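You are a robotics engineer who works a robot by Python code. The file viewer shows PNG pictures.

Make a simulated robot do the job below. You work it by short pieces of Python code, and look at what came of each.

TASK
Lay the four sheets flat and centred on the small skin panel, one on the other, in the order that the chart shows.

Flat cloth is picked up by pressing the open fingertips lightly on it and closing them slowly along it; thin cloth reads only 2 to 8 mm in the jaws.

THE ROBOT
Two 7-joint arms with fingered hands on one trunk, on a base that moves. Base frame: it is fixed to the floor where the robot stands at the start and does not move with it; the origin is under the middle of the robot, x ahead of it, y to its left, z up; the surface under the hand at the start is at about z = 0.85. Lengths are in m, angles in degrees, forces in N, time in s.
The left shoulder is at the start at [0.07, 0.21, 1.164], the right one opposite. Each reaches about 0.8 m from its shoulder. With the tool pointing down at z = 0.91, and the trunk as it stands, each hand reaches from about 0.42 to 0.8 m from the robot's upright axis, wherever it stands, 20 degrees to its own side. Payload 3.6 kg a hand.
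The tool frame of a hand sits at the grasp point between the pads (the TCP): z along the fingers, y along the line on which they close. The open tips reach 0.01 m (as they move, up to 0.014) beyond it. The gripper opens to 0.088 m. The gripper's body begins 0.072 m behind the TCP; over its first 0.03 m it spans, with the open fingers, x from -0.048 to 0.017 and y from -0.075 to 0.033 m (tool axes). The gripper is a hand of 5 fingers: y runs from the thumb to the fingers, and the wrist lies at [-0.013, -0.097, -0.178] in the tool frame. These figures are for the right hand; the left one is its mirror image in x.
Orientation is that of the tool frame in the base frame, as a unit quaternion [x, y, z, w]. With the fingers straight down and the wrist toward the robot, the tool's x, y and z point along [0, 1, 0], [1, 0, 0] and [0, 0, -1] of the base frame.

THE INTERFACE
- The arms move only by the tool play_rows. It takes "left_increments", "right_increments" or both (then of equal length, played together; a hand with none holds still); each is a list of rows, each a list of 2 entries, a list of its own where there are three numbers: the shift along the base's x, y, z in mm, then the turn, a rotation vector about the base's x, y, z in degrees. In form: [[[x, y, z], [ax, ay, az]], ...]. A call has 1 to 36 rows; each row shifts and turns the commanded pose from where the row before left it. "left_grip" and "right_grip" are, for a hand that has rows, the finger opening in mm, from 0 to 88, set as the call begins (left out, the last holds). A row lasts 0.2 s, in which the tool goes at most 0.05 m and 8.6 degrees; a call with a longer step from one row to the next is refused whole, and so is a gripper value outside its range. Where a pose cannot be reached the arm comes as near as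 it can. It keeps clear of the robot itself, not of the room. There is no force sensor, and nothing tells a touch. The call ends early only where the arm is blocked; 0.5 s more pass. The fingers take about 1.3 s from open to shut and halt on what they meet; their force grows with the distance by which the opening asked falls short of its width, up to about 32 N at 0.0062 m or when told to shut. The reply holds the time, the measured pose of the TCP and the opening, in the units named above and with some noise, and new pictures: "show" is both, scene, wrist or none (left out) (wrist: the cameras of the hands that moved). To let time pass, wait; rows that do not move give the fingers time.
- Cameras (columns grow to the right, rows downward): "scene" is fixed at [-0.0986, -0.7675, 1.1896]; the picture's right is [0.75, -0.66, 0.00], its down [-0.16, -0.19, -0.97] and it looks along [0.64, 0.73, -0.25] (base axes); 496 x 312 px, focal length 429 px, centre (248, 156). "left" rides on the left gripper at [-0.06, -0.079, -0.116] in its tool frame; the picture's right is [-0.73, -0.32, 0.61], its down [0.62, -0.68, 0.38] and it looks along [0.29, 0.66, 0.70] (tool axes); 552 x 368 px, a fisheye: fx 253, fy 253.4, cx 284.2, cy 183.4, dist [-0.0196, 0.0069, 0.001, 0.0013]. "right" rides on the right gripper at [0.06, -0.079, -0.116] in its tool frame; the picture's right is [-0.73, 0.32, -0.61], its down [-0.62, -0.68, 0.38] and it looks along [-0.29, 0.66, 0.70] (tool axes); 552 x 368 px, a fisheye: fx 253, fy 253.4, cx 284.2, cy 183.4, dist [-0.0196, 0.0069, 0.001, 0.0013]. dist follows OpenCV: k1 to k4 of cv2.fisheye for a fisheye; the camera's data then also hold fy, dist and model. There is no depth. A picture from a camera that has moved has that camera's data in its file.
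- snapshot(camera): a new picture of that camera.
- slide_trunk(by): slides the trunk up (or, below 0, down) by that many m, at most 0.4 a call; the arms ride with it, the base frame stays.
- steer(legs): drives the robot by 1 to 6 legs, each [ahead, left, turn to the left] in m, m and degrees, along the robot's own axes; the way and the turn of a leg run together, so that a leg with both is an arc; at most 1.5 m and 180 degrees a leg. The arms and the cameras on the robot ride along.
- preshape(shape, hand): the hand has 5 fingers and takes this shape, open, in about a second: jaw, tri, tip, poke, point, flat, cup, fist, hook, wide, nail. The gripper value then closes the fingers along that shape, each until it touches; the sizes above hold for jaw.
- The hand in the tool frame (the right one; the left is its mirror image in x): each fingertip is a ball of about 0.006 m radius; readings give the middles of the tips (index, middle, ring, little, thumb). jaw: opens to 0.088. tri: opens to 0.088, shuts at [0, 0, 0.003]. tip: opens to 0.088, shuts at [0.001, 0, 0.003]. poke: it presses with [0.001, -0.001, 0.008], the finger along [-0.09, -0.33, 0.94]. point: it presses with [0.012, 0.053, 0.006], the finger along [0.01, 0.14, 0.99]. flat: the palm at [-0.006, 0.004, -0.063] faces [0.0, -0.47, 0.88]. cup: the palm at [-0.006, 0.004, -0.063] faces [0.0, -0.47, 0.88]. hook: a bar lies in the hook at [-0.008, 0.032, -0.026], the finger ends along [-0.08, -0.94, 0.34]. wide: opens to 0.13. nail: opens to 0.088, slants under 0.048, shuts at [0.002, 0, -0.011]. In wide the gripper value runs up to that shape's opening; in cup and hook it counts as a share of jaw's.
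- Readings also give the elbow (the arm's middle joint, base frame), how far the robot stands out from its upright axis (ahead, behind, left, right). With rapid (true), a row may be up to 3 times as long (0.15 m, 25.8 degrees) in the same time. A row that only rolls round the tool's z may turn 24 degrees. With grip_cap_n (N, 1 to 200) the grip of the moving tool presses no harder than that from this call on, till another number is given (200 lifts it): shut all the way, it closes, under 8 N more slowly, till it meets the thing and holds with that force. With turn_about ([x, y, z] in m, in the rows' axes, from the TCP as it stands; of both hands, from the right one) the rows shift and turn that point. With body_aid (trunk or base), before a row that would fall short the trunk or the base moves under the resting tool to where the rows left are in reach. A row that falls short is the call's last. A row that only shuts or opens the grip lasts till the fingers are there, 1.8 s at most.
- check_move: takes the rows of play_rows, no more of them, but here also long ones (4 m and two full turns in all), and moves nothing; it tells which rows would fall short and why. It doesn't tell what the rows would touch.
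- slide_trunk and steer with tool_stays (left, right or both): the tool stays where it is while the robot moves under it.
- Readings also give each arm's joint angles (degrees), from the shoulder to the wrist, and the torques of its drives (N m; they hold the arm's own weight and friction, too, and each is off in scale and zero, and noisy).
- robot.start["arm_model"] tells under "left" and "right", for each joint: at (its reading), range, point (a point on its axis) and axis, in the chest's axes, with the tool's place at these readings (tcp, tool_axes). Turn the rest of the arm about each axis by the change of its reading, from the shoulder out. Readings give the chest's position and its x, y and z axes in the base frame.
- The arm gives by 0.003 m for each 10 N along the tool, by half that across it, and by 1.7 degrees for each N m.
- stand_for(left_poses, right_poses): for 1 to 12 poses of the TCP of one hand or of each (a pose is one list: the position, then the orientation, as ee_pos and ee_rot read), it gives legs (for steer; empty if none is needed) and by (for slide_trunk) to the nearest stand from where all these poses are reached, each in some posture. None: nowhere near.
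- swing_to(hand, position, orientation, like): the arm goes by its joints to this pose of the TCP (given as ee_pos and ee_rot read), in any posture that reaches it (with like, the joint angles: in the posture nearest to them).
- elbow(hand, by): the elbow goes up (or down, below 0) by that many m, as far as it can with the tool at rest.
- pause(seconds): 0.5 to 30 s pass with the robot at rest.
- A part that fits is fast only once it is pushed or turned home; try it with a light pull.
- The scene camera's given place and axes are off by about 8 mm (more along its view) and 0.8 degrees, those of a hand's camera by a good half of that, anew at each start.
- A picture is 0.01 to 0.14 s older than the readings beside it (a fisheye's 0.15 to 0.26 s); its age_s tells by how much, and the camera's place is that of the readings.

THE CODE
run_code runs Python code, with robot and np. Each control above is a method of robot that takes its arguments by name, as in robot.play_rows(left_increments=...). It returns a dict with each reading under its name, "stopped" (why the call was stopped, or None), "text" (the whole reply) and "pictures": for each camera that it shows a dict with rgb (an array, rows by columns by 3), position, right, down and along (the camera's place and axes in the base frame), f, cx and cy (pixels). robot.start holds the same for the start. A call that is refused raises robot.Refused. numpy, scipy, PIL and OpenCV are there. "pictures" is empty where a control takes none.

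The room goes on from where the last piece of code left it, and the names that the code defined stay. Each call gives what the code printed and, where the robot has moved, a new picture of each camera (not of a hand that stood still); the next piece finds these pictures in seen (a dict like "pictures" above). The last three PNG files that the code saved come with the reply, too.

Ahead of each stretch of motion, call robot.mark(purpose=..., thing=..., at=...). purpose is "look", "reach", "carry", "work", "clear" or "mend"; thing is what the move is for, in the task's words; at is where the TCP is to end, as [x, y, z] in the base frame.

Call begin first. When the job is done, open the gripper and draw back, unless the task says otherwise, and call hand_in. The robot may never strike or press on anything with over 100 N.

Request:
begin()

```text
The code runs in /workdir/runs/start0.
t: 0.0
left_ee_pos: [0.5637, 0.0847, 1.1725]
left_ee_rot: [0.708, 0.706, 0.0, 0.0]
left_gripper_width: 0.0877
left_shape: jaw
left_fingertips: [[-0.005, 0.049, 0.0025], [0.0087, 0.0499, 0.0031], [0.0236, 0.05, -0.0003], [0.0365, 0.0487, -0.0158], [0.0003, -0.0498, 0.001]]
left_joint angles: [119.8, 31.1, -95.8, 94.1, 83.0, -80.9, 63.9]
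left_joint torques: [17.05, -1.08, 3.45, -1.11, -0.52, 0.07, 0.03]
left_elbow: [0.311, 0.3454, 1.2998]
right_ee_pos: [0.4939, -0.315, 1.1804]
right_ee_rot: [0.707, 0.707, -0.001, 0.0]
right_gripper_width: 0.0877
right_shape: jaw
right_fingertips: [[0.0046, 0.0487, 0.0018], [-0.0096, 0.05, 0.0033], [-0.0234, 0.0501, 0.0004], [-0.0349, 0.0483, -0.0155], [-0.0004, -0.0493, 0.0011]]
right_joint angles: [-11.5, 124.0, 28.1, 108.9, 104.7, -59.9, 36.8]
right_joint torques: [7.73, 7.78, 4.95, -2.78, -0.25, 0.43, 0.12]
right_elbow: [0.1318, -0.4575, 1.3382]
trunk travel left (down, up): [-0.7, 0.24]
robot x, y, heading: [0.0006, -0.0004, 0.4]
stands out: [0.628, 0.267, 0.409, 0.536]
chest position: [0.0025, -0.0016, 1.1638]
chest axes: [[1.0, 0.0, -0.0026], [0.0, 1.0, 0.0007], [0.0026, -0.0007, 1.0]]
at 0 s; pictures: scene, right, left
```

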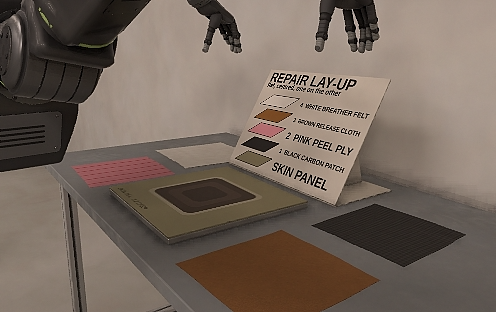

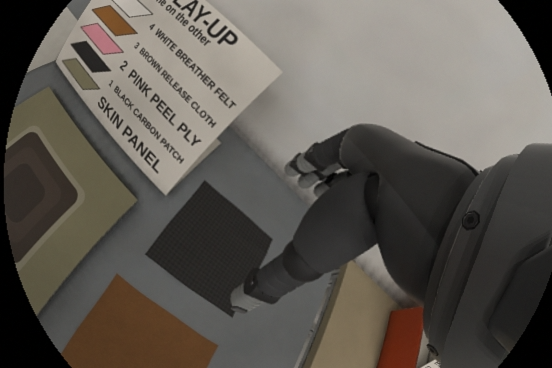

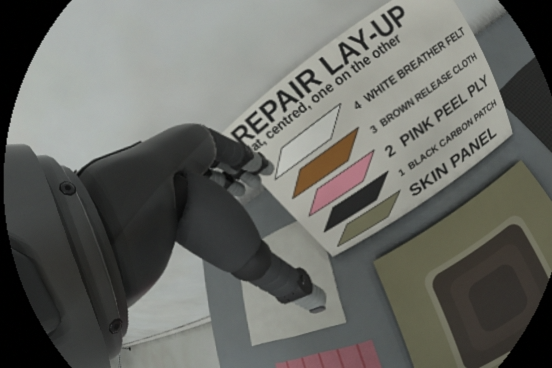

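```python
import cv2, json
from PIL import Image
S=robot.start
print(S.keys())
for k,v in S['pictures'].items():
    print(k,{a:(b if a!='rgb' else b.shape) for a,b in v.items()})
    im=Image.fromarray(v['rgb']); im=im.resize((im.width*3,im.height*3),Image.LANCZOS); im.save(f'{k}0.png')
print(S['arm_model'])
```

```text
dict_keys(['stopped', 'text', 't', 'left_ee_pos', 'left_ee_rot', 'left_gripper_width', 'left_shape', 'left_fingertips', 'left_joint angles', 'left_joint torques', 'left_elbow', 'right_ee_pos', 'right_ee_rot', 'right_gripper_width', 'right_shape', 'right_fingertips', 'right_joint angles', 'right_joint torques', 'right_elbow', 'trunk travel left (down, up)', 'robot x, y, heading', 'stands out', 'chest position', 'chest axes', 'pictures', 'arm_model'])
scene {'position': array([-0.0986, -0.7675,  1.1896]), 'right': array([ 0.7508, -0.6606,  0.    ]), 'down': array([-0.1638, -0.1861, -0.9688]), 'along': array([ 0.6399,  0.7273, -0.2479]), 'f': 428.6, 'cx': 248.0, 'cy': 156.0, 'age_s': 0.03, 'rgb': (312, 496, 3)}
right {'position': array([ 0.4129, -0.2528,  1.2968]), 'right': array([ 0.3236, -0.7275,  0.605 ]), 'down': array([-0.6818, -0.6226, -0.3839]), 'along': array([ 0.656 , -0.2883, -0.6975]), 'f': 253.0, 'cx': 284.2, 'cy': 183.4, 'fy': 253.4, 'dist': array([-0.0196,  0.0069,  0.001 ,  0.0013]), 'model': 'fisheye', 'age_s': 0.25, 'rgb': (368, 552, 3)}
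left {'position': array([0.4849, 0.0242, 1.2892]), 'right': array([-0.3223, -0.7251, -0.6086]), 'down': array([-0.6819,  0.6238, -0.382 ]), 'along': array([ 0.6566,  0.292 , -0.6955]), 'f': 253.0, 'cx': 284.2, 'cy': 183.4, 'fy': 253.4, 'dist': array([-0.0196,  0.0069,  0.001 ,  0.0013]), 'model': 'fisheye', 'age_s': 0.205, 'rgb': (368, 552, 3)}
{'left': {'at': [119.83, 31.1, -95.85, 94.13, 83.02, -80.92, 63.91], 'range': [[-66.0, 170.0], [-23.0, 147.0], [-147.0, 147.0], [2.0, 144.0], [-164.0, 164.0], [-81.0, 81.0], [-172.0, 172.0]], 'point': [[0.067, 0.1432, 0.0002], [0.067, 0.2112, 0.0002], [0.1352, 0.2587, 0.0395], [0.309, 0.3449, 0.1362], [0.3727, 0.2755, 0.1618], [0.46, 0.0999, 0.1891], [0.4933, 0.0999, 0.1454]], 'axis': [[0.0, -1.0, 0.0007], [-0.4997, 0.0006, 0.8662], [-0.7417, -0.5169, -0.4274], [0.4515, 0.0866, -0.8881], [-0.4413, 0.8867, -0.1379], [-0.7149, -0.4403, -0.5431], [-0.6052, 0.0006, 0.7961]], 'slides': [False, False, False, False, False, False, False], 'tcp': [0.5577, 0.0872, 0.0117], 'tool_axes': [[-0.0001, 1.0, -0.0008], [1.0, 0.0001, 0.0042], [0.0042, -0.0008, -1.0]]}, 'right': {'at': [-11.5, 123.99, 28.09, 108.94, 104.65, -59.89, 36.78], 'range': [[-66.0, 170.0], [-23.0, 147.0], [-147.0, 147.0], [2.0, 144.0], [-164.0, 164.0], [-81.0, 81.0], [-172.0, 172.0]], 'point': [[0.067, -0.1415, 0.0004], [0.067, -0.2094, 0.0005], [0.0771, -0.2857, 0.051], [0.1282, -0.456, 0.1749], [0.2198, -0.428, 0.1938], [0.3891, -0.3254, 0.1976], [0.4224, -0.3255, 0.1539]], 'axis': [[0.0, -1.0, 0.0007], [-0.9804, 0.0001, 0.1968], [0.11, -0.8287, 0.5487], [-0.3176, 0.4938, 0.8095], [0.8551, 0.5181, 0.0195], [0.4768, -0.8006, 0.363], [0.6051, -0.0006, -0.7961]], 'slides': [False, False, False, False, False, False, False], 'tcp': [0.4867, -0.313, 0.0202], 'tool_axes': [[-0.0001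, 1.0, -0.0009], [1.0, 0.0001, 0.0041], [0.0041, -0.0009, -1.0]]}}
at 0 s; pictures: scene0.png, right0.png, left0.png
```

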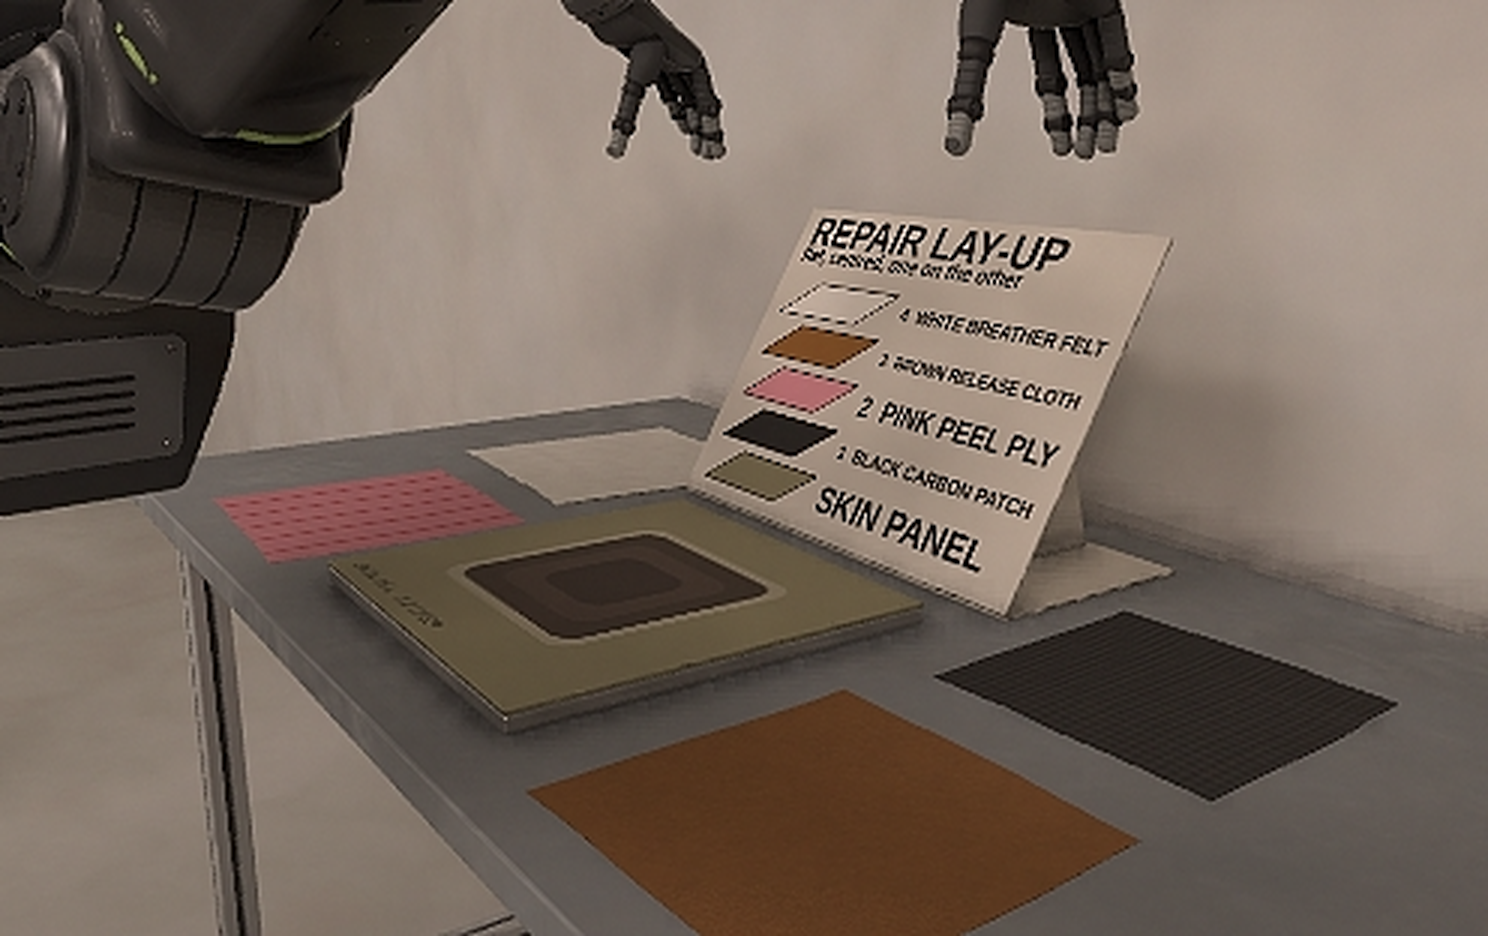

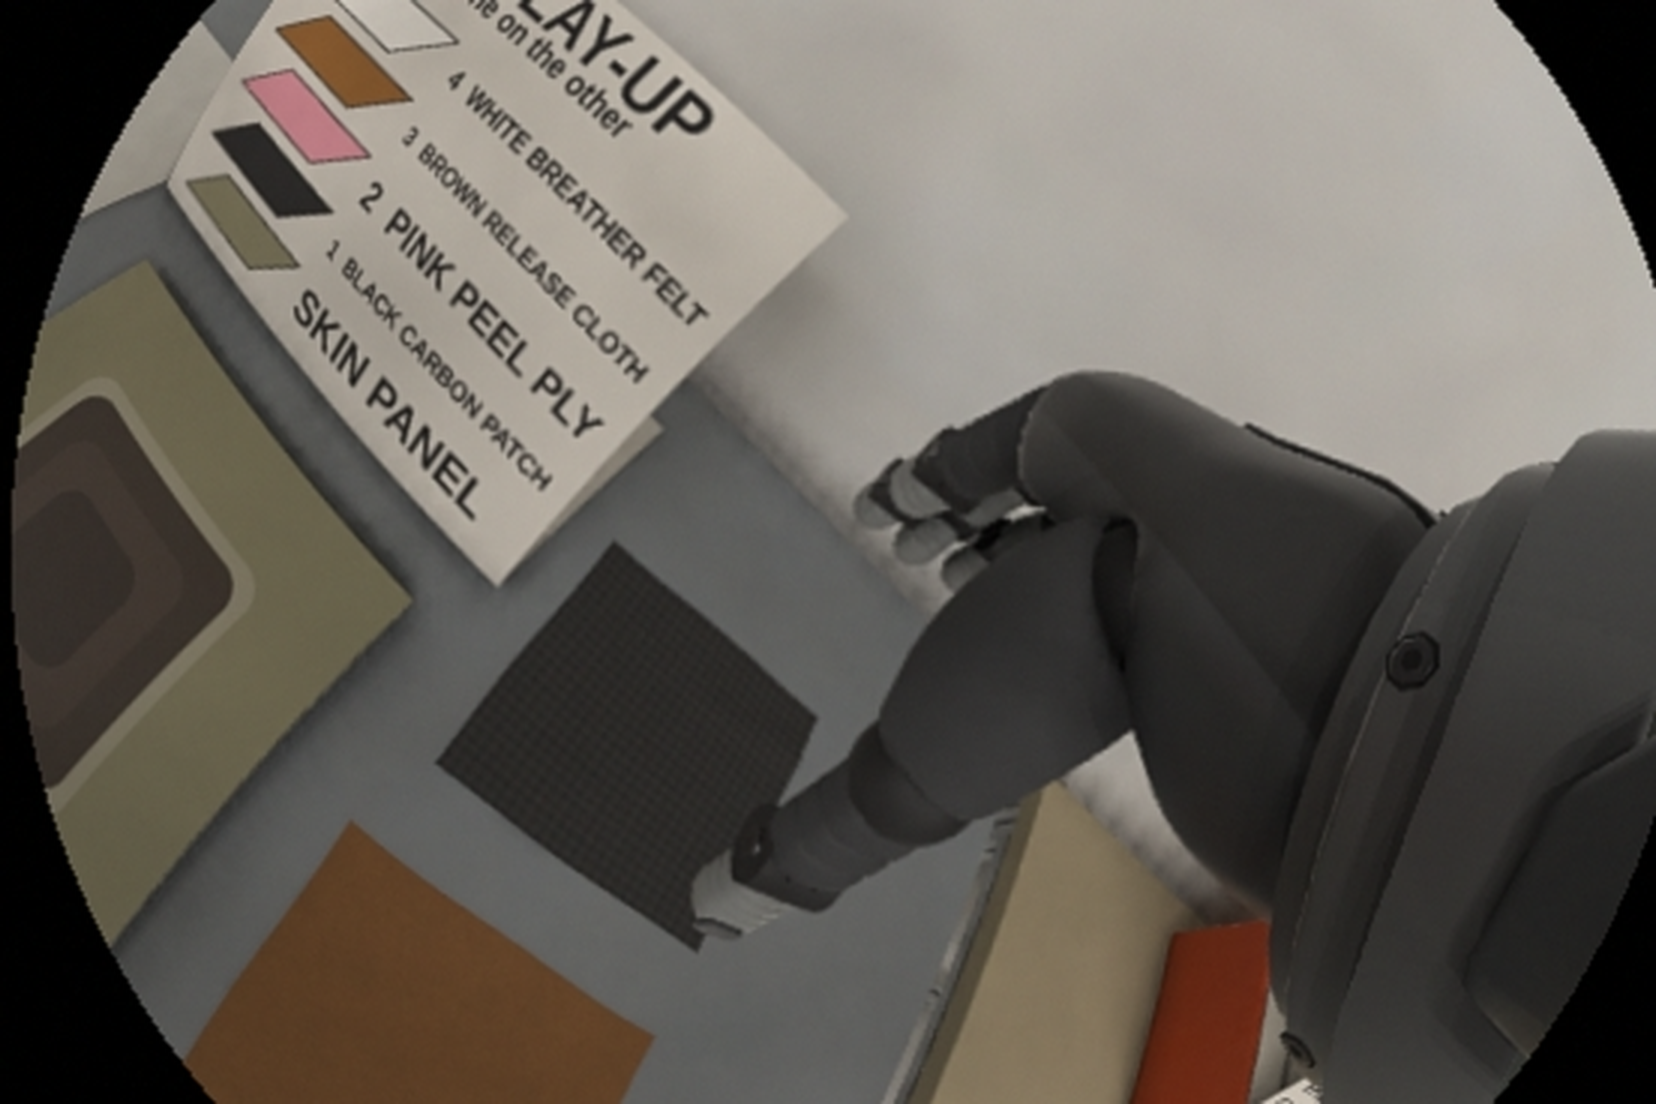

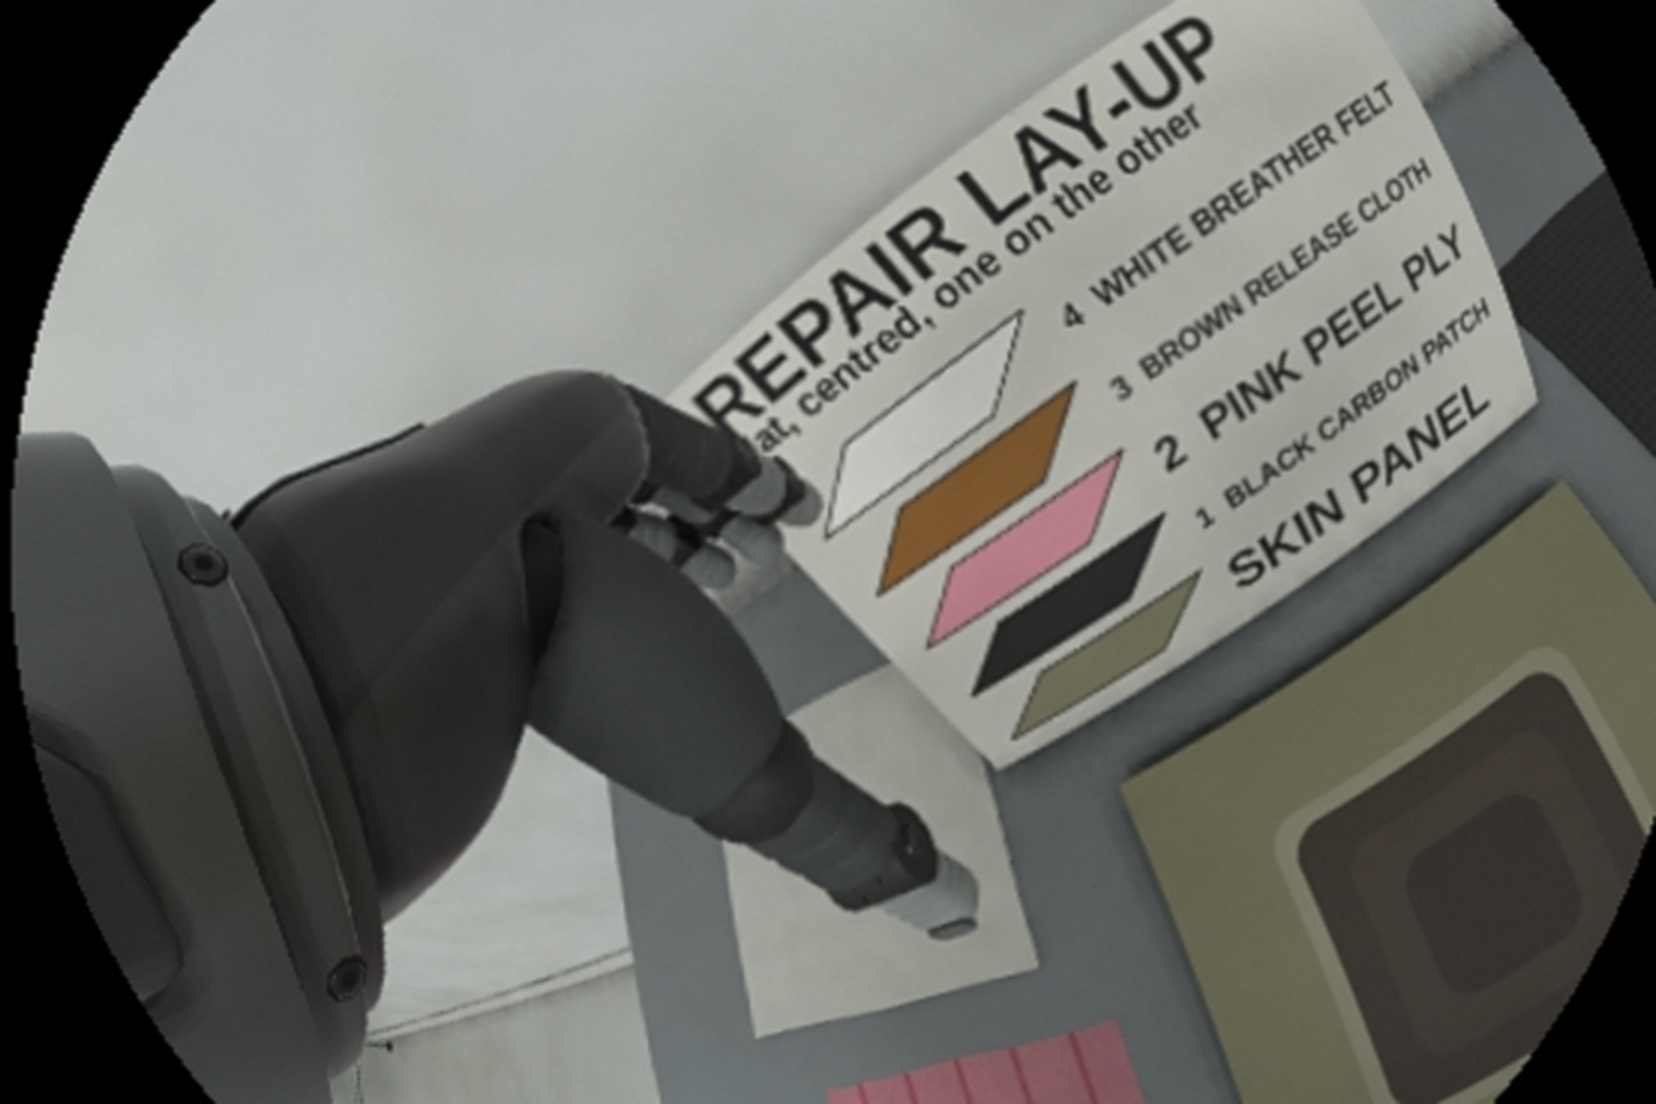

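```python
from scipy.spatial.transform import Rotation as Rot
from scipy.optimize import least_squares
def camR(c): return np.array([c['right'],c['down'],c['along']],float)
def proj(c,P):
    P=np.asarray(P,float); sh=P.shape[:-1]; P=P.reshape(-1,3)
    q=(P-c['position'])@camR(c).T
    if c.get('model')=='fisheye':
        r=np.hypot(q[:,0],q[:,1])+1e-12; th=np.arctan2(r,q[:,2]); k=c['dist']
        td=th*(1+k[0]*th**2+k[1]*th**4+k[2]*th**6+k[3]*th**8)
        u=c['f']*td*q[:,0]/r+c['cx']; v=c['fy']*td*q[:,1]/r+c['cy']
    else:
        z=np.where(q[:,2]>1e-3,q[:,2],1e-3)
        u=c['f']*q[:,0]/z+c['cx']; v=c['f']*q[:,1]/z+c['cy']
    return np.stack([u,v],-1).reshape(sh+(2,))
def ray(c,uv):
    u,v=uv
    if c.get('model')=='fisheye':
        x=(u-c['cx'])/c['f']; y=(v-c['cy'])/c['fy']; td=np.hypot(x,y)+1e-12; k=c['dist']; th=td
        for i in range(20): th=td/(1+k[0]*th**2+k[1]*th**4+k[2]*th**6+k[3]*th**8)
        d=np.array([np.sin(th)*x/td,np.sin(th)*y/td,np.cos(th)])
    else:
        d=np.array([(u-c['cx'])/c['f'],(v-c['cy'])/c['f'],1])
    d=camR(c).T@d
    return d/np.linalg.norm(d)
def hit(c,uv,z):
    d=ray(c,uv); p=np.array(c['position']); return p+d*(z-p[2])/d[2]
def tri(obs):
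    A=np.zeros((3,3));b=np.zeros(3)
    for c,uv in obs:
        d=ray(c,uv);M=np.eye(3)-np.outer(d,d);A+=M;b+=M@c['position']
    P=np.linalg.solve(A,b)
    return P,[np.round(proj(c,P)-uv,1) for c,uv in obs]
def top(c,z,x0=0.2,x1=0.9,y0=-0.55,y1=0.55,res=0.001,grid=True,step=0.05):
    xs=np.arange(x1,x0,-res); ys=np.arange(y1,y0,-res)
    X,Y=np.meshgrid(xs,ys,indexing='ij')
    uv=proj(c,np.stack([X,Y,np.full_like(X,z)],-1)).astype(np.float32)
    im=cv2.remap(np.ascontiguousarray(c['rgb']),uv[...,0],uv[...,1],cv2.INTER_CUBIC)
    if grid:
        ov=im.copy()
        for x in np.arange(np.ceil(x0/step)*step,x1,step):
            r=int(round((x1-x)/res)); cv2.line(ov,(0,r),(im.shape[1],r),(0,255,255),1); cv2.putText(im,f'{x:.2f}',(2,r-2),0,0.4,(255,255,0),1); cv2.putText(ov,f'{x:.2f}',(2,r-2),0,0.4,(255,255,0),1)
        for y in np.arange(np.ceil(y0/step)*step,y1,step):
            cc=int(round((y1-y)/res)); cv2.line(ov,(cc,0),(cc,im.shape[0]),(0,255,255),1); cv2.putText(im,f'{y:.2f}',(cc+2,12),0,0.4,(255,255,0),1); cv2.putText(ov,f'{y:.2f}',(cc+2,12),0,0.4,(255,255,0),1)
        im=cv2.addWeighted(im,0.8,ov,0.2,0)
    return im
def save(im,n): Image.fromarray(im).save(n)
P0=S['pictures']; sc,rc,lc=P0['scene'],P0['right'],P0['left']
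f3=lambda u,v:(np.array([u,v])+0.5)/3-0.5
pts={'panelFR':[(sc,f3(924,603)),(rc,f3(413,601)),(lc,f3(1564,481))],
'panelFL':[(sc,f3(692,499)),(rc,f3(148,260)),(lc,f3(1121,783))],
'chartBR':[(sc,f3(1005,615)),(rc,f3(498,587)),(lc,f3(1538,402))],
'chartBL':[(sc,f3(688,486)),(rc,f3(166,184)),(lc,f3(998,769))],
'chartTR':[(sc,f3(1172,238)),(rc,f3(848,215))],
'blackNL':[(sc,f3(934,677)),(rc,f3(436,763))],
'blackFL':[(sc,f3(1124,611)),(rc,f3(615,540))],
'blackFR':[(sc,f3(1398,704)),(rc,f3(818,717))],
'blackNR':[(sc,f3(1214,801)),(rc,f3(698,952))],
'brownFL':[(sc,f3(845,689)),(rc,f3(351,820))],
'brownFR':[(sc,f3(1142,842)),(rc,f3(655,1037))],
'whiteNL':[(sc,f3(467,451)),(lc,f3(756,1038))],
'whiteNR':[(sc,f3(555,504)),(lc,f3(1039,967))],
'pinkFR':[(sc,f3(525,522)),(lc,f3(1116,1020))],
'pinkFL':[(sc,f3(444,470)),(lc,f3(827,1090))],
}
for k,o in pts.items():
    P,e=tri(o); print(k,P.round(4),e)
for k,c in P0.items(): save(top(c,0.85),f'top_{k}.png')
```

```text
panelFR [ 0.5665 -0.2003  0.8696] [array([-1.4, -0. ]), array([ 3.2, -1.1]), array([0.7, 1.9])]
panelFL [0.6031 0.1104 0.8745] [array([-1.9, -0.1]), array([ 3. , -1.2]), array([1.2, 1.2])]
chartBR [ 0.6143 -0.2352  0.8581] [array([-1.6,  0.1]), array([ 3.4, -1. ]), array([0.7, 1.9])]
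chartBL [0.6576 0.178  0.8638] [array([-0.4, -0.3]), array([ 2.3, -0.8]), array([0.7, 2.4])]
chartTR [ 0.7672 -0.2518  1.1148] [array([-2.4,  2.2]), array([ 4.4, -0.9])]
blackNL [ 0.5004 -0.2653  0.8525] [array([-2.2,  0.2]), array([ 2.4, -0.3])]
blackFL [ 0.6991 -0.2775  0.8504] [array([-2.3,  0.8]), array([ 2.5, -0.3])]
blackFR [ 0.6907 -0.477   0.8456] [array([-3.4,  1.8]), array([ 3. , -0.5])]
blackNR [ 0.4906 -0.4649  0.8481] [array([-3.9,  1.2]), array([ 3.3, -0.6])]
brownFL [ 0.4423 -0.2423  0.854 ] [array([-2.1, -0. ]), array([ 2.2, -0.3])]
brownFR [ 0.4267 -0.462   0.8481] [array([-4.,  1.]), array([ 3.1, -0.6])]
whiteNL [0.5728 0.4464 0.8618] [array([1.1, 0.4]), array([-0.6,  1.4])]
whiteNR [0.5346 0.2137 0.8598] [array([1.7, 0.2]), array([-0.6,  2.5])]
pinkFR [0.4837 0.1851 0.8586] [array([1.6, 0.3]), array([-0.6,  2.4])]
pinkFL [0.5168 0.3971 0.8599] [array([0.8, 0.3]), array([-0.5,  1. ])]
at 0 s; pictures: top_scene.png, top_right.png, top_left.png
```

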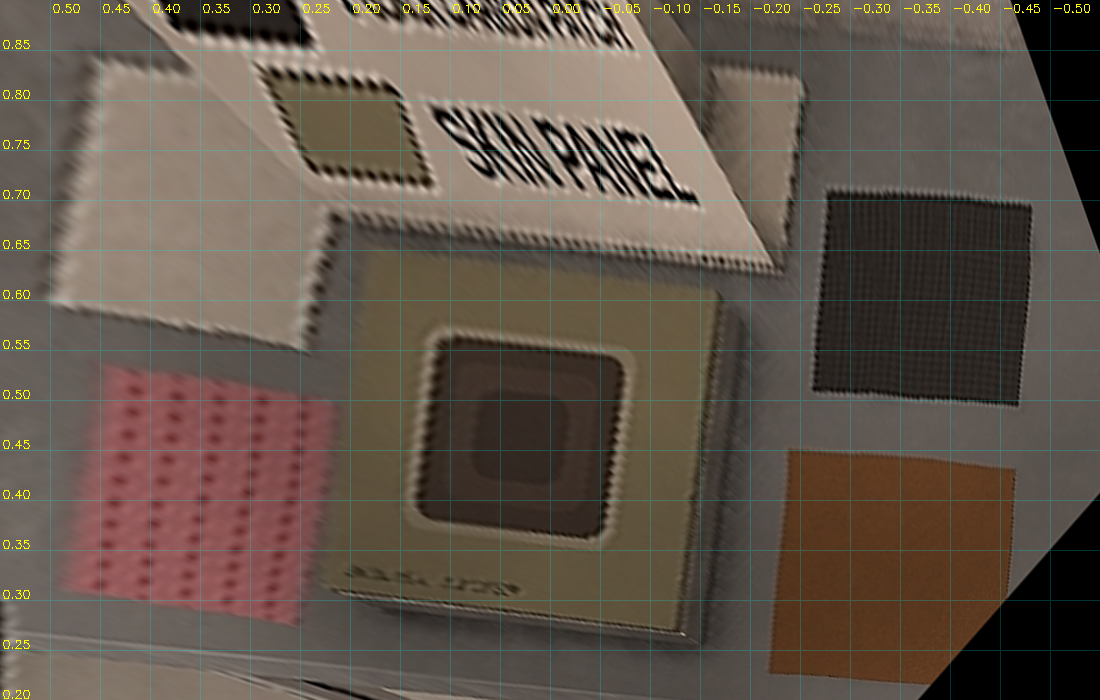

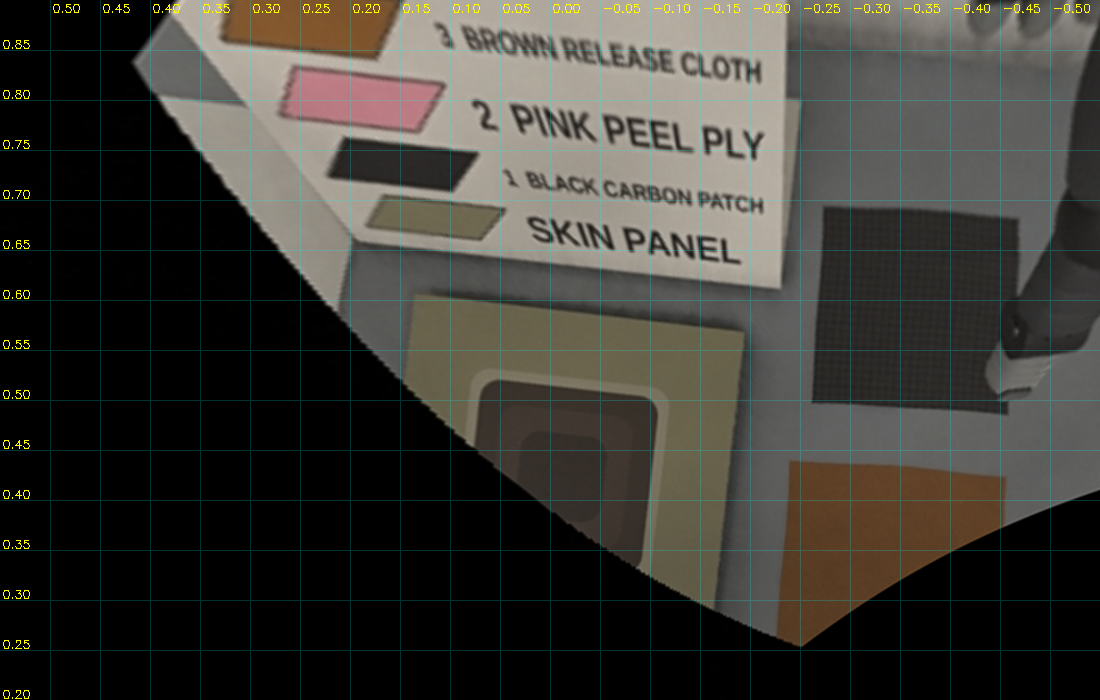

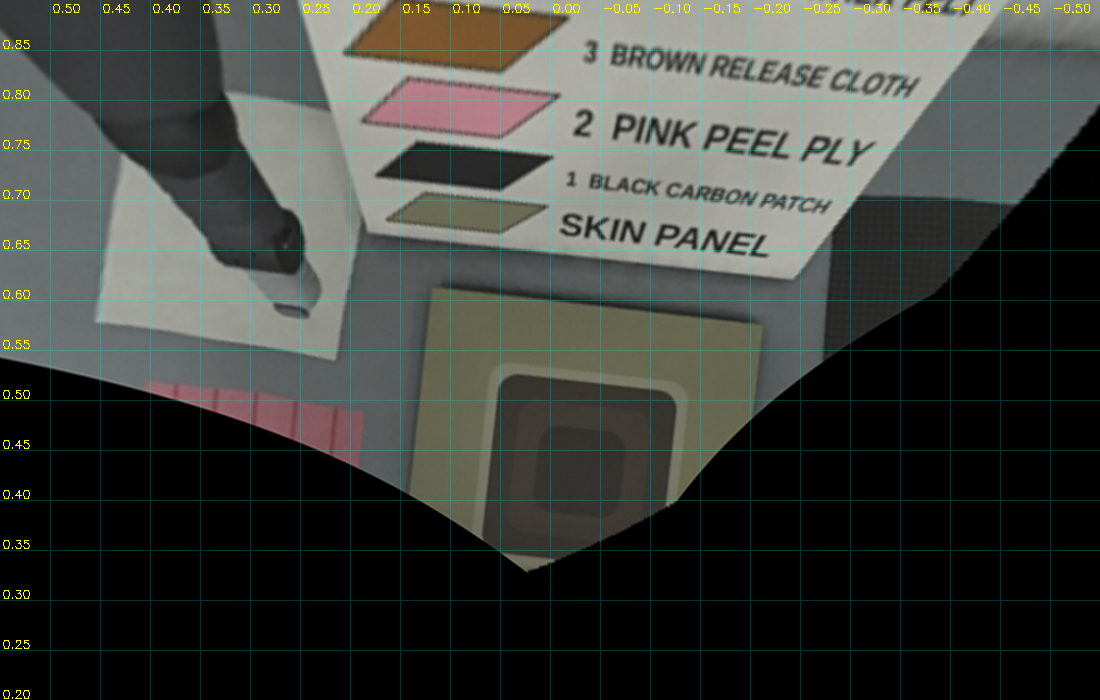

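```python
def avg_snap(name,n=6):
    ps=[robot.snapshot(camera=name) for i in range(n)]
    c=dict(ps[0]['pictures'][name])
    c['rgb']=np.mean([p['pictures'][name]['rgb'].astype(float) for p in ps],0).round().astype(np.uint8)
    for k in ['position','right','down','along']:
        c[k]=np.mean([p['pictures'][name][k] for p in ps],0)
    return c,ps
A0={}
for n in ['scene','left','right']:
    A0[n],ps=avg_snap(n)
    print(n,[p['pictures'][n]['position'] for p in ps][:3],[p['pictures'][n]['along'] for p in ps][:3])
print(ps[0]['text'])
for p in ps: print(p.get('right_ee_pos'),p.get('right_ee_rot'),p.get('robot x, y, heading'),p.get('t'))
qd=[0.7071,0.7071,0,0]
def pose(p,yaw=0):
    R=Rot.from_euler('z',yaw,degrees=True)*Rot.from_quat(qd)
    return list(map(float,p))+list(map(float,R.as_quat()))
r=robot.stand_for(right_poses=[pose([0.55,-0.37,0.86],-3),pose([0.28,-0.335,0.86],-4),pose([0.37,-0.02,0.88],-6),pose([0.52,-0.03,1.02],-6),pose([0.28,-0.335,1.02],-4)],
  left_poses=[pose([0.61,0.32,0.86],-9),pose([0.34,0.32,0.86],-9),pose([0.36,-0.02,0.88],-6),pose([0.54,-0.03,1.04],-6),pose([0.34,0.32,1.02],-9)])
print(r)
```

```text
scene [array([-0.0986, -0.7675,  1.1896]), array([-0.0986, -0.7675,  1.1896]), array([-0.0986, -0.7675,  1.1896])] [array([ 0.6399,  0.7273, -0.2479]), array([ 0.6399,  0.7273, -0.2479]), array([ 0.6399,  0.7273, -0.2479])]
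left [array([0.4849, 0.0242, 1.2892]), array([0.4849, 0.0242, 1.2892]), array([0.4849, 0.0242, 1.2892])] [array([ 0.6566,  0.292 , -0.6955]), array([ 0.6566,  0.292 , -0.6955]), array([ 0.6566,  0.292 , -0.6955])]
right [array([ 0.4129, -0.2528,  1.2968]), array([ 0.4129, -0.2528,  1.2968]), array([ 0.4129, -0.2528,  1.2968])] [array([ 0.656 , -0.2883, -0.6975]), array([ 0.656 , -0.2883, -0.6975]), array([ 0.656 , -0.2883, -0.6975])]
taken
None None None None
None None None None
None None None None
None None None None
None None None None
None None None None
{'stopped': None, 'text': 'legs: [[0.075, 0.0, 0.0], [0.0, 0.0, -30.0]]\nby: 0.2', 'legs': [[0.075, 0.0, 0.0], [0.0, 0.0, -30.0]], 'by': 0.2, 'pictures': {}}
at 0 s; pictures: scene
```

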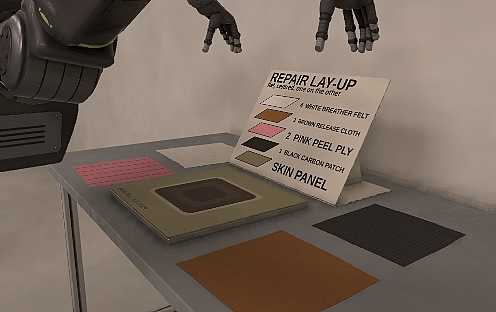

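```python
AM=S['arm_model']
def fk(hand,q,chest=(0.0025,-0.0016,1.1638)):
    m=AM[hand]; R=np.eye(3); t=np.zeros(3); pts=[]
    for i in range(7):
        a=np.array(m['axis'][i]); a=a/np.linalg.norm(a); p=np.array(m['point'][i])
        pts.append(R@p+t+chest)
        Ri=Rot.from_rotvec(a*np.radians(q[i]-m['at'][i])).as_matrix()
        t=R@(p-Ri@p)+t; R=R@Ri
    return R@np.array(m['tcp'])+t+chest, R@np.array(m['tool_axes']).T, np.array(pts)
def toolR(yaw=0,pitch=0,roll=0):
    return (Rot.from_euler('z',yaw,degrees=True)*Rot.from_euler('y',pitch,degrees=True)*Rot.from_euler('x',roll,degrees=True)*Rot.from_quat(qd)).as_matrix()
def ik(hand,p,R,q0,chest,w=1e-4):
    rg=np.array(AM[hand]['range'])
    def f(q):
        pp,RR,_=fk(hand,q,chest)
        return np.r_[(pp-p)*10,Rot.from_matrix(RR@R.T).as_rotvec(),w*(q-q0)]
    r=least_squares(f,np.clip(q0,rg[:,0]+.1,rg[:,1]-.1),bounds=(rg[:,0],rg[:,1]),x_scale=50,max_nfev=60)
    return r.x,np.linalg.norm(r.fun[:6])
for h in ['left','right']:
    P=np.array(AM[h]['point']); print(h,np.linalg.norm(P[3]-P[1]),np.linalg.norm(P[5]-P[3]))
def rows_to(hand,p0,R0,wps):
    rows=[]
    for p,R in wps:
        rows.append([list(map(float,(np.array(p)-p0)*1000)),list(map(float,np.degrees(Rot.from_matrix(R@R0.T).as_rotvec())))])
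        p0=np.array(p);R0=R
    return rows
pr=np.array(S['right_ee_pos']);Rr=Rot.from_quat(S['right_ee_rot']).as_matrix()
pl=np.array(S['left_ee_pos']);Rl=Rot.from_quat(S['left_ee_rot']).as_matrix()
tests=[('right',[([0.55,-0.37,0.86],toolR(-3)),([0.55,-0.37,1.03],toolR(-3)),([0.50,-0.05,1.03],toolR(-6)),([0.38,-0.02,0.88],toolR(-6))]),
('right',[([0.28,-0.335,0.86],toolR(-3))]),
('right',[([0.33,-0.39,0.86],toolR(86))]),
('right',[([0.55,-0.37,0.86],toolR(-3)),([0.55,-0.37,1.03],toolR(-3)),([0.43,0.05,1.03],toolR(83)),([0.42,-0.08,0.88],toolR(83))]),
('left',[([0.61,0.32,0.86],toolR(-9))]),
('left',[([0.34,0.32,0.86],toolR(-9))]),
('left',[([0.40,0.37,0.86],toolR(-99))]),
('left',[([0.43,0.03,0.88],toolR(-96))]),
('left',[([0.37,-0.02,0.88],toolR(-6))]),
]
for h,w in tests:
    rows=rows_to(h,*( (pr,Rr) if h=='right' else (pl,Rl)),w)
    try: r=robot.check_move(**{h+'_increments':rows}); print(h,[x[0] for x in w],'\n  ',r['text'])
    except Exception as e: print('ERR',e)
```

```text
left 0.30811635789097597 0.2926164896242179
right 0.3081758588857992 0.292643913314458
right [[0.55, -0.37, 0.86], [0.55, -0.37, 1.03], [0.5, -0.05, 1.03], [0.38, -0.02, 0.88]] 
   right hand would fall short: row 3, 4 (row 3: joint 1, 2 at its end (1 is at the shoulder); short by 0.027 m and 0.0 degrees; another posture of the arm reaches the last pose; with body_aid the robot looks for a place from which the rows are in reach)
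right fingertips at the last pose, as now bent (base frame): [[0.427, -0.019, 0.88], [0.426, -0.033, 0.879], [0.425, -0.047, 0.882], [0.422, -0.06, 0.898], [0.328, -0.014, 0.881]]
right [[0.28, -0.335, 0.86]] 
   right hand would fall short: row 1 (row 1: joint 4 at its end (1 is at the shoulder); short by 0.168 m and 1.0 degrees; the last pose is in reach with the trunk moved by 0.05 m; with body_aid the robot looks for a place from which the rows are in reach)
right fingertips at the last pose, as now bent (base frame): [[0.327, -0.331, 0.86], [0.327, -0.345, 0.859], [0.326, -0.359, 0.862], [0.324, -0.372, 0.878], [0.228, -0.331, 0.861]]
right [[0.33, -0.39, 0.86]] 
   every row is in reach
right fingertips at the last pose, as now bent (base frame): [[0.326, -0.34, 0.86], [0.34, -0.34, 0.859], [0.354, -0.341, 0.862], [0.367, -0.344, 0.878], [0.324, -0.439, 0.861]]
right [[0.55, -0.37, 0.86], [0.55, -0.37, 1.03], [0.43, 0.05, 1.03], [0.42, -0.08, 0.88]] 
   right hand would fall short: row 3, 4 (row 3: joint 1, 2 at its end (1 is at the shoulder); short by 0.042 m and 8.0 degrees; another posture of the arm reaches the last pose; with body_aid the robot looks for a place from which the rows are in reach)
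right fingertips at the last pose, as now bent (base frame): [[0.419, -0.03, 0.88], [0.433, -0.03, 0.879], [0.447, -0.032, 0.882], [0.459, -0.036, 0.898], [0.412, -0.129, 0.881]]
left [[0.61, 0.32, 0.86]] 
   every row is in reach
left fingertips at the last pose, as now bent (base frame): [[0.656, 0.309, 0.859], [0.66, 0.323, 0.858], [0.662, 0.337, 0.861], [0.662, 0.35, 0.877], [0.559, 0.329, 0.86]]
left [[0.34, 0.32, 0.86]] 
   every row is in reach
left fingertips at the last pose, as now bent (base frame): [[0.386, 0.309, 0.859], [0.39, 0.323, 0.858], [0.392, 0.337, 0.861], [0.392, 0.35, 0.877], [0.289, 0.329, 0.86]]
left [[0.4, 0.37, 0.86]] 
   every row is in reach
left fingertips at the last pose, as now bent (base frame): [[0.386, 0.324, 0.859], [0.4, 0.321, 0.858], [0.414, 0.319, 0.861], [0.427, 0.319, 0.877], [0.406, 0.421, 0.86]]
left [[0.43, 0.03, 0.88]] 
   every row is in reach
left fingertips at the last pose, as now bent (base frame): [[0.419, -0.017, 0.879], [0.433, -0.019, 0.878], [0.447, -0.02, 0.881], [0.46, -0.02, 0.897], [0.434, 0.081, 0.88]]
left [[0.37, -0.02, 0.88]] 
   every row is in reach
left fingertips at the last pose, as now bent (base frame): [[0.417, -0.028, 0.879], [0.419, -0.014, 0.878], [0.421, -0.001, 0.881], [0.42, 0.013, 0.897], [0.319, -0.013, 0.88]]
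at 0 s; pictures: scene
```

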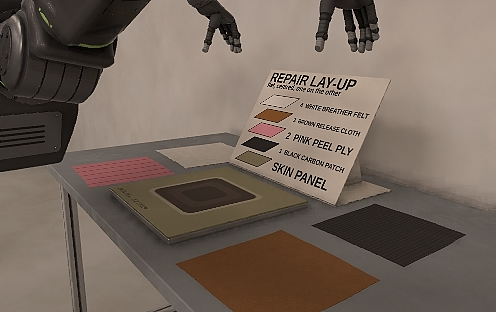

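```python
def null_sweep(hand,p,R,dz,base=(0,0)):
    chest=np.array([0.0025+base[0],-0.0016+base[1],1.1638+dz])
    m=AM[hand]; P=np.array(m['point']); rg=np.array(m['range']); at=np.array(m['at'])
    ax=np.array(m['axis']); ax/=np.linalg.norm(ax,axis=1)[:,None]
    T0=np.array(m['tool_axes']).T
    w_tool=T0.T@(P[5]-np.array(m['tcp']))
    W=np.array(p)+R@w_tool-chest; Sh=P[1]
    d=np.linalg.norm(W-Sh)
    # elbow angle
    def wpos(q4): return Rot.from_rotvec(ax[3]*np.radians(q4-at[3])).apply(P[5]-P[3])+P[3]
    qs=np.linspace(2,170,400); ds=np.array([np.linalg.norm(wpos(x)-Sh) for x in qs])
    if d>ds.max(): return []
    i0=ds.argmax(); q4=np.interp(-d,-ds[i0:],qs[i0:])
    R4=Rot.from_rotvec(ax[3]*np.radians(q4-at[3]))
    u=(wpos(q4)-Sh)/d; v=(W-Sh)/d
    Ra=Rot.align_vectors([v],[u])[0]
    def dec(Rm,a,b,c):
        # Rm = R(a,t1)R(b,t2)R(c,t3)
        A=np.cross(b,np.cross(b,c)); k0=a@(c+A); kc=-a@A; ks=a@np.cross(b,c)
        rhs=a@Rm@c-k0; n=np.hypot(kc,ks); out=[]
        if abs(rhs)>n: return out
        for s in (1,-1):
            t2=np.arctan2(ks,kc)+s*np.arccos(rhs/n)
            c2=Rot.from_rotvec(b*t2).apply(c); tg=Rm@c
            e1=c2-a*(a@c2); e2=tg-a*(a@tg); t1=np.arctan2(a@np.cross(e1,e2),e1@e2)
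            R3=(Rot.from_rotvec(a*t1)*Rot.from_rotvec(b*t2)).as_matrix().T@Rm
            t3=Rot.from_matrix(R3).as_rotvec()@c
            out.append(np.degrees([t1,t2,t3]))
        return out
    res=[]
    wrap=lambda q,r:(q-r.mean(1)+180)%360-180+r.mean(1)
    for s in np.arange(0,360,6):
        Rs=Rot.from_rotvec(v*np.radians(s))*Ra
        Rw=(Rs*R4).as_matrix().T@R@T0.T
        el=Rs.apply(P[3]-Sh)+Sh+chest
        for a in dec(Rs.as_matrix(),*ax[:3]):
            for b in dec(Rw,*ax[4:]):
                q=wrap(np.r_[a+at[:3],q4,b+at[4:]],rg)
                mg=np.minimum(q-rg[:,0],rg[:,1]-q).min()
                if mg>0: res.append((mg,q,el,s))
    return res
def best(hand,p,R,dz,base=(0,0)):
    r=null_sweep(hand,p,R,dz,base)
    r=[x for x in r if x[1][1]<88]
    if not r: return 'none'
    b=max(r,key=lambda x:x[0]); return f'm{b[0]:.0f} n{len(r)} q{b[1].round().astype(int).tolist()} el{b[2].round(2).tolist()}'
L=[('right','black',[0.55,-0.37,0.86],-3),('right','blackup',[0.55,-0.37,1.0],-3),('right','brown',[0.28,-0.335,0.86],-4),('right','brownup',[0.28,-0.335,1.0],-4),('right','brown90',[0.33,-0.39,0.86],86),
('right','panelhi',[0.52,-0.03,1.01],-6),('right','panel',[0.37,-0.02,0.88],-6),('right','panelhi90',[0.43,0.06,1.01],84),('right','panel90',[0.42,-0.08,0.88],84),
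('left','white',[0.61,0.32,0.86],-9),('left','pink',[0.34,0.32,0.86],-9),('left','pink90',[0.40,0.37,0.86],-99),('left','panelhi',[0.54,-0.03,1.03],-6),('left','panel',[0.36,-0.02,0.88],-6),('left','panelhi90',[0.42,-0.13,1.03],-96),('left','panel90',[0.43,0.03,0.88],-96)]
for dz in [0,0.1,0.2]:
    print('dz',dz)
    for h,n,p,y in L: print('  ',h,n,best(h,p,toolR(y),dz))
```

```text
dz 0
   right black m39 n47 q[82, 69, -103, 98, 55, -42, 50] el[0.2, -0.49, 1.14]
   right blackup m26 n30 q[112, 72, -114, 103, 73, -55, 41] el[0.19, -0.49, 1.2]
   right brown none
   right brownup none
   right brown90 m12 n12 q[-47, 79, 30, 107, 116, -69, -87] el[0.06, -0.52, 1.12]
   right panelhi m21 n20 q[125, 16, -126, 109, -104, 60, -78] el[0.32, -0.27, 1.33]
   right panel m12 n16 q[116, 0, -134, 132, 53, -69, 148] el[0.35, -0.19, 1.28]
   right panelhi90 m37 n23 q[107, 25, -105, 107, 107, -41, -7] el[0.35, -0.31, 1.24]
   right panel90 m29 n28 q[91, 48, -112, 115, 98, -36, -26] el[0.29, -0.42, 1.16]
   left white m43 n55 q[84, 57, -104, 84, 70, -36, 31] el[0.26, 0.45, 1.14]
   left pink m4 n25 q[114, -3, 142, 140, 137, 73, 22] el[0.36, 0.21, 1.27]
   left pink90 m14 n13 q[96, 77, -121, 92, -49, 67, 79] el[0.16, 0.5, 1.16]
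   left panelhi m25 n24 q[123, 10, -122, 98, -99, 55, -93] el[0.33, 0.24, 1.32]
   left panel m14 n18 q[118, -5, -133, 130, -131, 64, -36] el[0.35, 0.16, 1.29]
   left panelhi90 m35 n33 q[106, 12, -101, 95, 119, -46, -22] el[0.37, 0.24, 1.24]
   left panel90 m37 n29 q[85, 38, -104, 106, 105, -44, -39] el[0.33, 0.38, 1.14]
dz 0.1
   right black m49 n79 q[64, 62, -97, 87, 43, -32, 57] el[0.22, -0.47, 1.19]
   right blackup m35 n42 q[95, 71, -112, 101, -120, 44, -132] el[0.2, -0.49, 1.26]
   right brown m9 n31 q[-55, 50, 12, 135, 13, -46, 44] el[-0.07, -0.45, 1.13]
   right brownup none
   right brown90 m32 n24 q[58, 84, -99, 95, 131, -49, -105] el[0.12, -0.51, 1.23]
   right panelhi m20 n18 q[110, 15, -127, 107, 59, -61, 112] el[0.36, -0.27, 1.35]
   right panel m6 n14 q[-19, -17, -29, 121, 142, 75, -160] el[0.0, -0.11, 0.98]
   right panelhi90 m39 n27 q[92, 24, -106, 105, 90, -38, -4] el[0.36, -0.31, 1.27]
   right panel90 m39 n34 q[71, 45, -105, 105, 88, -33, -31] el[0.29, -0.41, 1.18]
   left white m50 n80 q[62, 50, -88, 71, 62, -31, 26] el[0.26, 0.43, 1.16]
   left pink m17 n33 q[-30, 25, 17, 127, 34, -63, -7] el[-0.05, 0.35, 1.01]
   left pink90 m22 n22 q[74, 69, -113, 81, -45, 59, 67] el[0.2, 0.49, 1.22]
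   left panelhi m25 n24 q[108, 10, -122, 98, -117, 56, -84] el[0.37, 0.24, 1.34]
   left panel m7 n20 q[93, -1, -137, 120, -146, 74, -41] el[0.38, 0.18, 1.26]
   left panelhi90 m35 n36 q[91, 12, -102, 94, 102, -43, -20] el[0.38, 0.24, 1.26]
   left panel90 m42 n33 q[72, 34, -105, 96, 100, -38, -47] el[0.32, 0.36, 1.18]
dz 0.2
   right black m59 n78 q[48, 51, -88, 67, 36, -22, 57] el[0.23, -0.43, 1.22]
   right blackup m43 n74 q[65, 66, -91, 92, 47, -38, 52] el[0.21, -0.48, 1.3]
   right brown m29 n43 q[-10, 74, -57, 115, -23, -41, 102] el[0.07, -0.5, 1.25]
   right brownup m3 n23 q[-60, 51, 21, 141, -161, 50, -137] el[-0.08, -0.46, 1.25]
   right brown90 m37 n30 q[43, 71, -96, 77, -39, 44, 60] el[0.16, -0.49, 1.27]
   right panelhi m19 n26 q[93, 14, -127, 99, 44, -62, 115] el[0.37, -0.26, 1.36]
   right panel m17 n36 q[-15, -6, -31, 104, -34, -64, 38] el[0.02, -0.17, 1.06]
   right panelhi90 m42 n35 q[76, 22, -105, 97, 79, -35, -8] el[0.35, -0.3, 1.29]
   right panel90 m49 n39 q[52, 39, -95, 89, 87, -32, -46] el[0.27, -0.38, 1.2]
   left white m46 n80 q[50, 37, -80, 48, 70, -21, 7] el[0.27, 0.37, 1.2]
   left pink m35 n52 q[45, 72, -109, 109, -20, -33, 105] el[0.15, 0.49, 1.27]
   left pink90 m26 n28 q[60, 56, -113, 60, -33, 55, 52] el[0.23, 0.45, 1.26]
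   left panelhi m24 n32 q[91, 9, -121, 91, -133, 57, -81] el[0.38, 0.24, 1.36]
   left panel m18 n43 q[-13, -5, -35, 103, -30, -62, 31] el[0.02, 0.17, 1.06]
   left panelhi90 m34 n38 q[71, 11, -95, 87, 86, -46, -24] el[0.36, 0.24, 1.26]
   left panel90 m46 n39 q[58, 28, -101, 79, -79, 35, 119] el[0.31, 0.33, 1.21]
at 0 s; pictures: none, as the robot has not moved
```

```python
OBS=[]  # (camname, cam, pointname, uv)
def nm(c): return 'scene' if c is sc else ('right' if c is rc else 'left')
for k,o in pts.items():
    for c,uv in o: OBS.append((nm(c),c,k,np.array(uv)))
for k,uv in {'brownNL':f3(526,792),'pinkNL':f3(213,499),'pinkNR':f3(272,565),'whiteFL':f3(665,428),'panelNR':f3(503,716),'panelNL':f3(329,560)}.items():
    OBS.append(('scene',sc,k,uv))
# scene fingertips
def tipw(s,h,i): return np.array(s[h+'_ee_pos'])+Rot.from_quat(s[h+'_ee_rot']).apply(s[h+'_fingertips'][i])
FIX=[('scene',sc,tipw(S,'right',4),f3(957,144)),('scene',sc,tipw(S,'right',0),f3(1062,146)),('scene',sc,tipw(S,'right',1),f3(1086,148)),('scene',sc,tipw(S,'left',4),f3(615,149))]
for n,c,P,uv in FIX: print(proj(c,P)-uv)
def corr(c,d):
    c=dict(c); R=camR(c)
    c['position']=np.array(c['position'])+R.T@d[:3]
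    R2=Rot.from_rotvec(d[3:]).as_matrix()@R
    c['right'],c['down'],c['along']=R2
    return c
CI={'scene':0,'left':1,'right':2}
SHEETS=['black','brown','pink','white']
def BA(verbose=True):
    names=sorted({o[2] for o in OBS})
    X0=[]
    for n in names:
        o=[(c,uv) for _,c,k,uv in OBS if k==n]
        X0.append(tri(o)[0] if len(o)>1 else hit(o[0][0],o[0][1],0.87 if n.startswith('panel') else 0.853))
    x0=np.r_[np.zeros(18),0.853,0.87,np.ravel(X0)]
    def f(x):
        D=x[:18].reshape(3,6); zt,zp=x[18:20]; X=dict(zip(names,x[20:].reshape(-1,3))); r=[]
        cache={}
        for n,c,k,uv in OBS:
            if id(c) not in cache: cache[id(c)]=corr(c,D[CI[n]])
            r+=list((proj(cache[id(c)],X[k])-uv)/0.5)
        for n,c,P,uv in FIX: r+=list((proj(corr(c,D[CI[n]]),P)-uv)/1.0)
        r+=list(D[0,:3]/[0.006,0.006,0.01])+list(D[0,3:]/np.radians(0.6))
        for i in (1,2): r+=list(D[i,:3]/0.004)+list(D[i,3:]/np.radians(0.35))
        for k in names:
            if k[:5] in ('black','brown','white') or k[:4]=='pink': r.append((X[k][2]-zt)/0.001)
            if k.startswith('panel'): r.append((X[k][2]-zp)/0.0005)
        r.append((zt-0.852)/0.005)
        if all('panel'+s in X for s in ['FL','FR','NL','NR']):
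            r+=list((X['panelFL']+X['panelNR']-X['panelFR']-X['panelNL'])[:2]/0.001)
            r.append((np.linalg.norm(X['panelFL']-X['panelNR'])-np.linalg.norm(X['panelFR']-X['panelNL']))/0.001)
        return np.array(r)
    s=least_squares(f,x0,x_scale=0.01,loss='soft_l1',f_scale=2)
    x=s.x; D=x[:18].reshape(3,6); X=dict(zip(names,x[20:].reshape(-1,3)))
    if verbose:
        print('cost',s.cost,'zt,zp',x[18:20]); print(np.c_[D[:,:3]*1000,np.degrees(D[:,3:])].round(2))
        for k in names: print(k,X[k].round(4),[np.round(proj(corr(c,D[CI[n]]),X[k])-uv,1).tolist() for n,c,kk,uv in OBS if kk==k])
    return D,X,x[18],x[19]
D,X,zt,zp=BA()
for s in SHEETS+['panel']:
    c=[X.get(s+k) for k in ['NL','FL','FR','NR']]
    print(s,[None if (c[i] is None or c[(i+1)%4] is None) else (round(np.linalg.norm(c[i]-c[(i+1)%4]),4),round(np.degrees(np.arctan2(*(c[(i+1)%4]-c[i])[1::-1])),1)) for i in range(4)])
save(top(corr(A0['scene'],D[0]),zt,x0=0.15),'top_scene.png')
```

```text
[-1.7454956   5.30814631]
[-2.49581627  4.54660375]
[-3.18851535  4.85135419]
[-0.25757397  4.85825879]
cost 18.085822226092393 zt,zp [0.84957258 0.86445872]
[[-0.51  3.04 11.14  0.26 -0.03  0.44]
 [ 0.86  3.07 -0.23  0.09 -0.24  0.03]
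 [ 4.52 -0.63  2.01  0.16 -0.42  0.27]]
blackFL [ 0.6996 -0.2812  0.8494] [[0.4, -0.2], [-0.4, 0.1]]
blackFR [ 0.6887 -0.4792  0.8491] [[-0.1, -0.1], [0.2, 0.1]]
blackNL [ 0.5017 -0.2696  0.8496] [[0.2, -0.0], [-0.2, 0.0]]
blackNR [ 0.4906 -0.4682  0.8497] [[-0.2, 0.1], [0.3, -0.1]]
brownFL [ 0.4437 -0.2468  0.8499] [[0.0, 0.2], [-0.1, -0.1]]
brownFR [ 0.4269 -0.4658  0.8496] [[-0.2, 0.1], [0.3, -0.1]]
brownNL [ 0.2247 -0.2281  0.8496] [[0.0, 0.0]]
chartBL [0.6618 0.1803 0.8527] [[-0.0, -0.1], [0.3, 0.1], [0.0, 0.2]]
chartBR [ 0.6142 -0.2386  0.8546] [[0.2, -0.0], [-0.1, -0.0], [0.0, 0.0]]
chartTR [ 0.7653 -0.2534  1.1131] [[0.1, -0.1], [-0.1, 0.0]]
panelFL [0.6047 0.1125 0.8644] [[-2.1, 0.1], [0.1, -0.2], [0.1, -0.3]]
panelFR [ 0.5667 -0.204   0.8646] [[0.3, 0.2], [-0.1, 0.2], [-0.1, -0.1]]
panelNL [0.2863 0.1507 0.8647] [[0.1, 0.6]]
panelNR [ 0.2484 -0.1662  0.8642] [[-0.1, -0.6]]
pinkFL [0.5162 0.4008 0.8495] [[-0.7, -0.3], [0.2, -0.5]]
pinkFR [0.4826 0.1853 0.8496] [[0.5, 0.1], [-0.0, 0.3]]
pinkNL [0.2982 0.4363 0.8496] [[0.0, 0.0]]
pinkNR [0.2662 0.215  0.8496] [[0.0, 0.0]]
whiteFL [0.8082 0.4053 0.8496] [[0.0, 0.0]]
whiteNL [0.5737 0.4521 0.8496] [[-0.1, 0.0], [0.0, -0.1]]
whiteNR [0.5345 0.2147 0.8497] [[0.9, 0.2], [-0.1, 0.5]]
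black [(np.float64(0.1983), np.float64(-3.4)), (np.float64(0.1983), np.float64(-93.1)), (np.float64(0.1984), np.float64(176.8)), (np.float64(0.1989), np.float64(86.8))]
brown [(np.float64(0.2197), np.float64(-4.9)), (np.float64(0.2197), np.float64(-94.4)), None, None]
pink [(np.float64(0.2208), np.float64(-9.2)), (np.float64(0.218), np.float64(-98.9)), (np.float64(0.2185), np.float64(172.2)), (np.float64(0.2236), np.float64(81.8))]
white [(np.float64(0.2392), np.float64(-11.3)), None, None, (np.float64(0.2406), np.float64(80.6))]
panel [(np.float64(0.3207), np.float64(-6.8)), (np.float64(0.3187), np.float64(-96.8)), (np.float64(0.3205), np.float64(173.2)), (np.float64(0.3192), np.float64(83.2))]
at 0 s; pictures: top_scene.png
```

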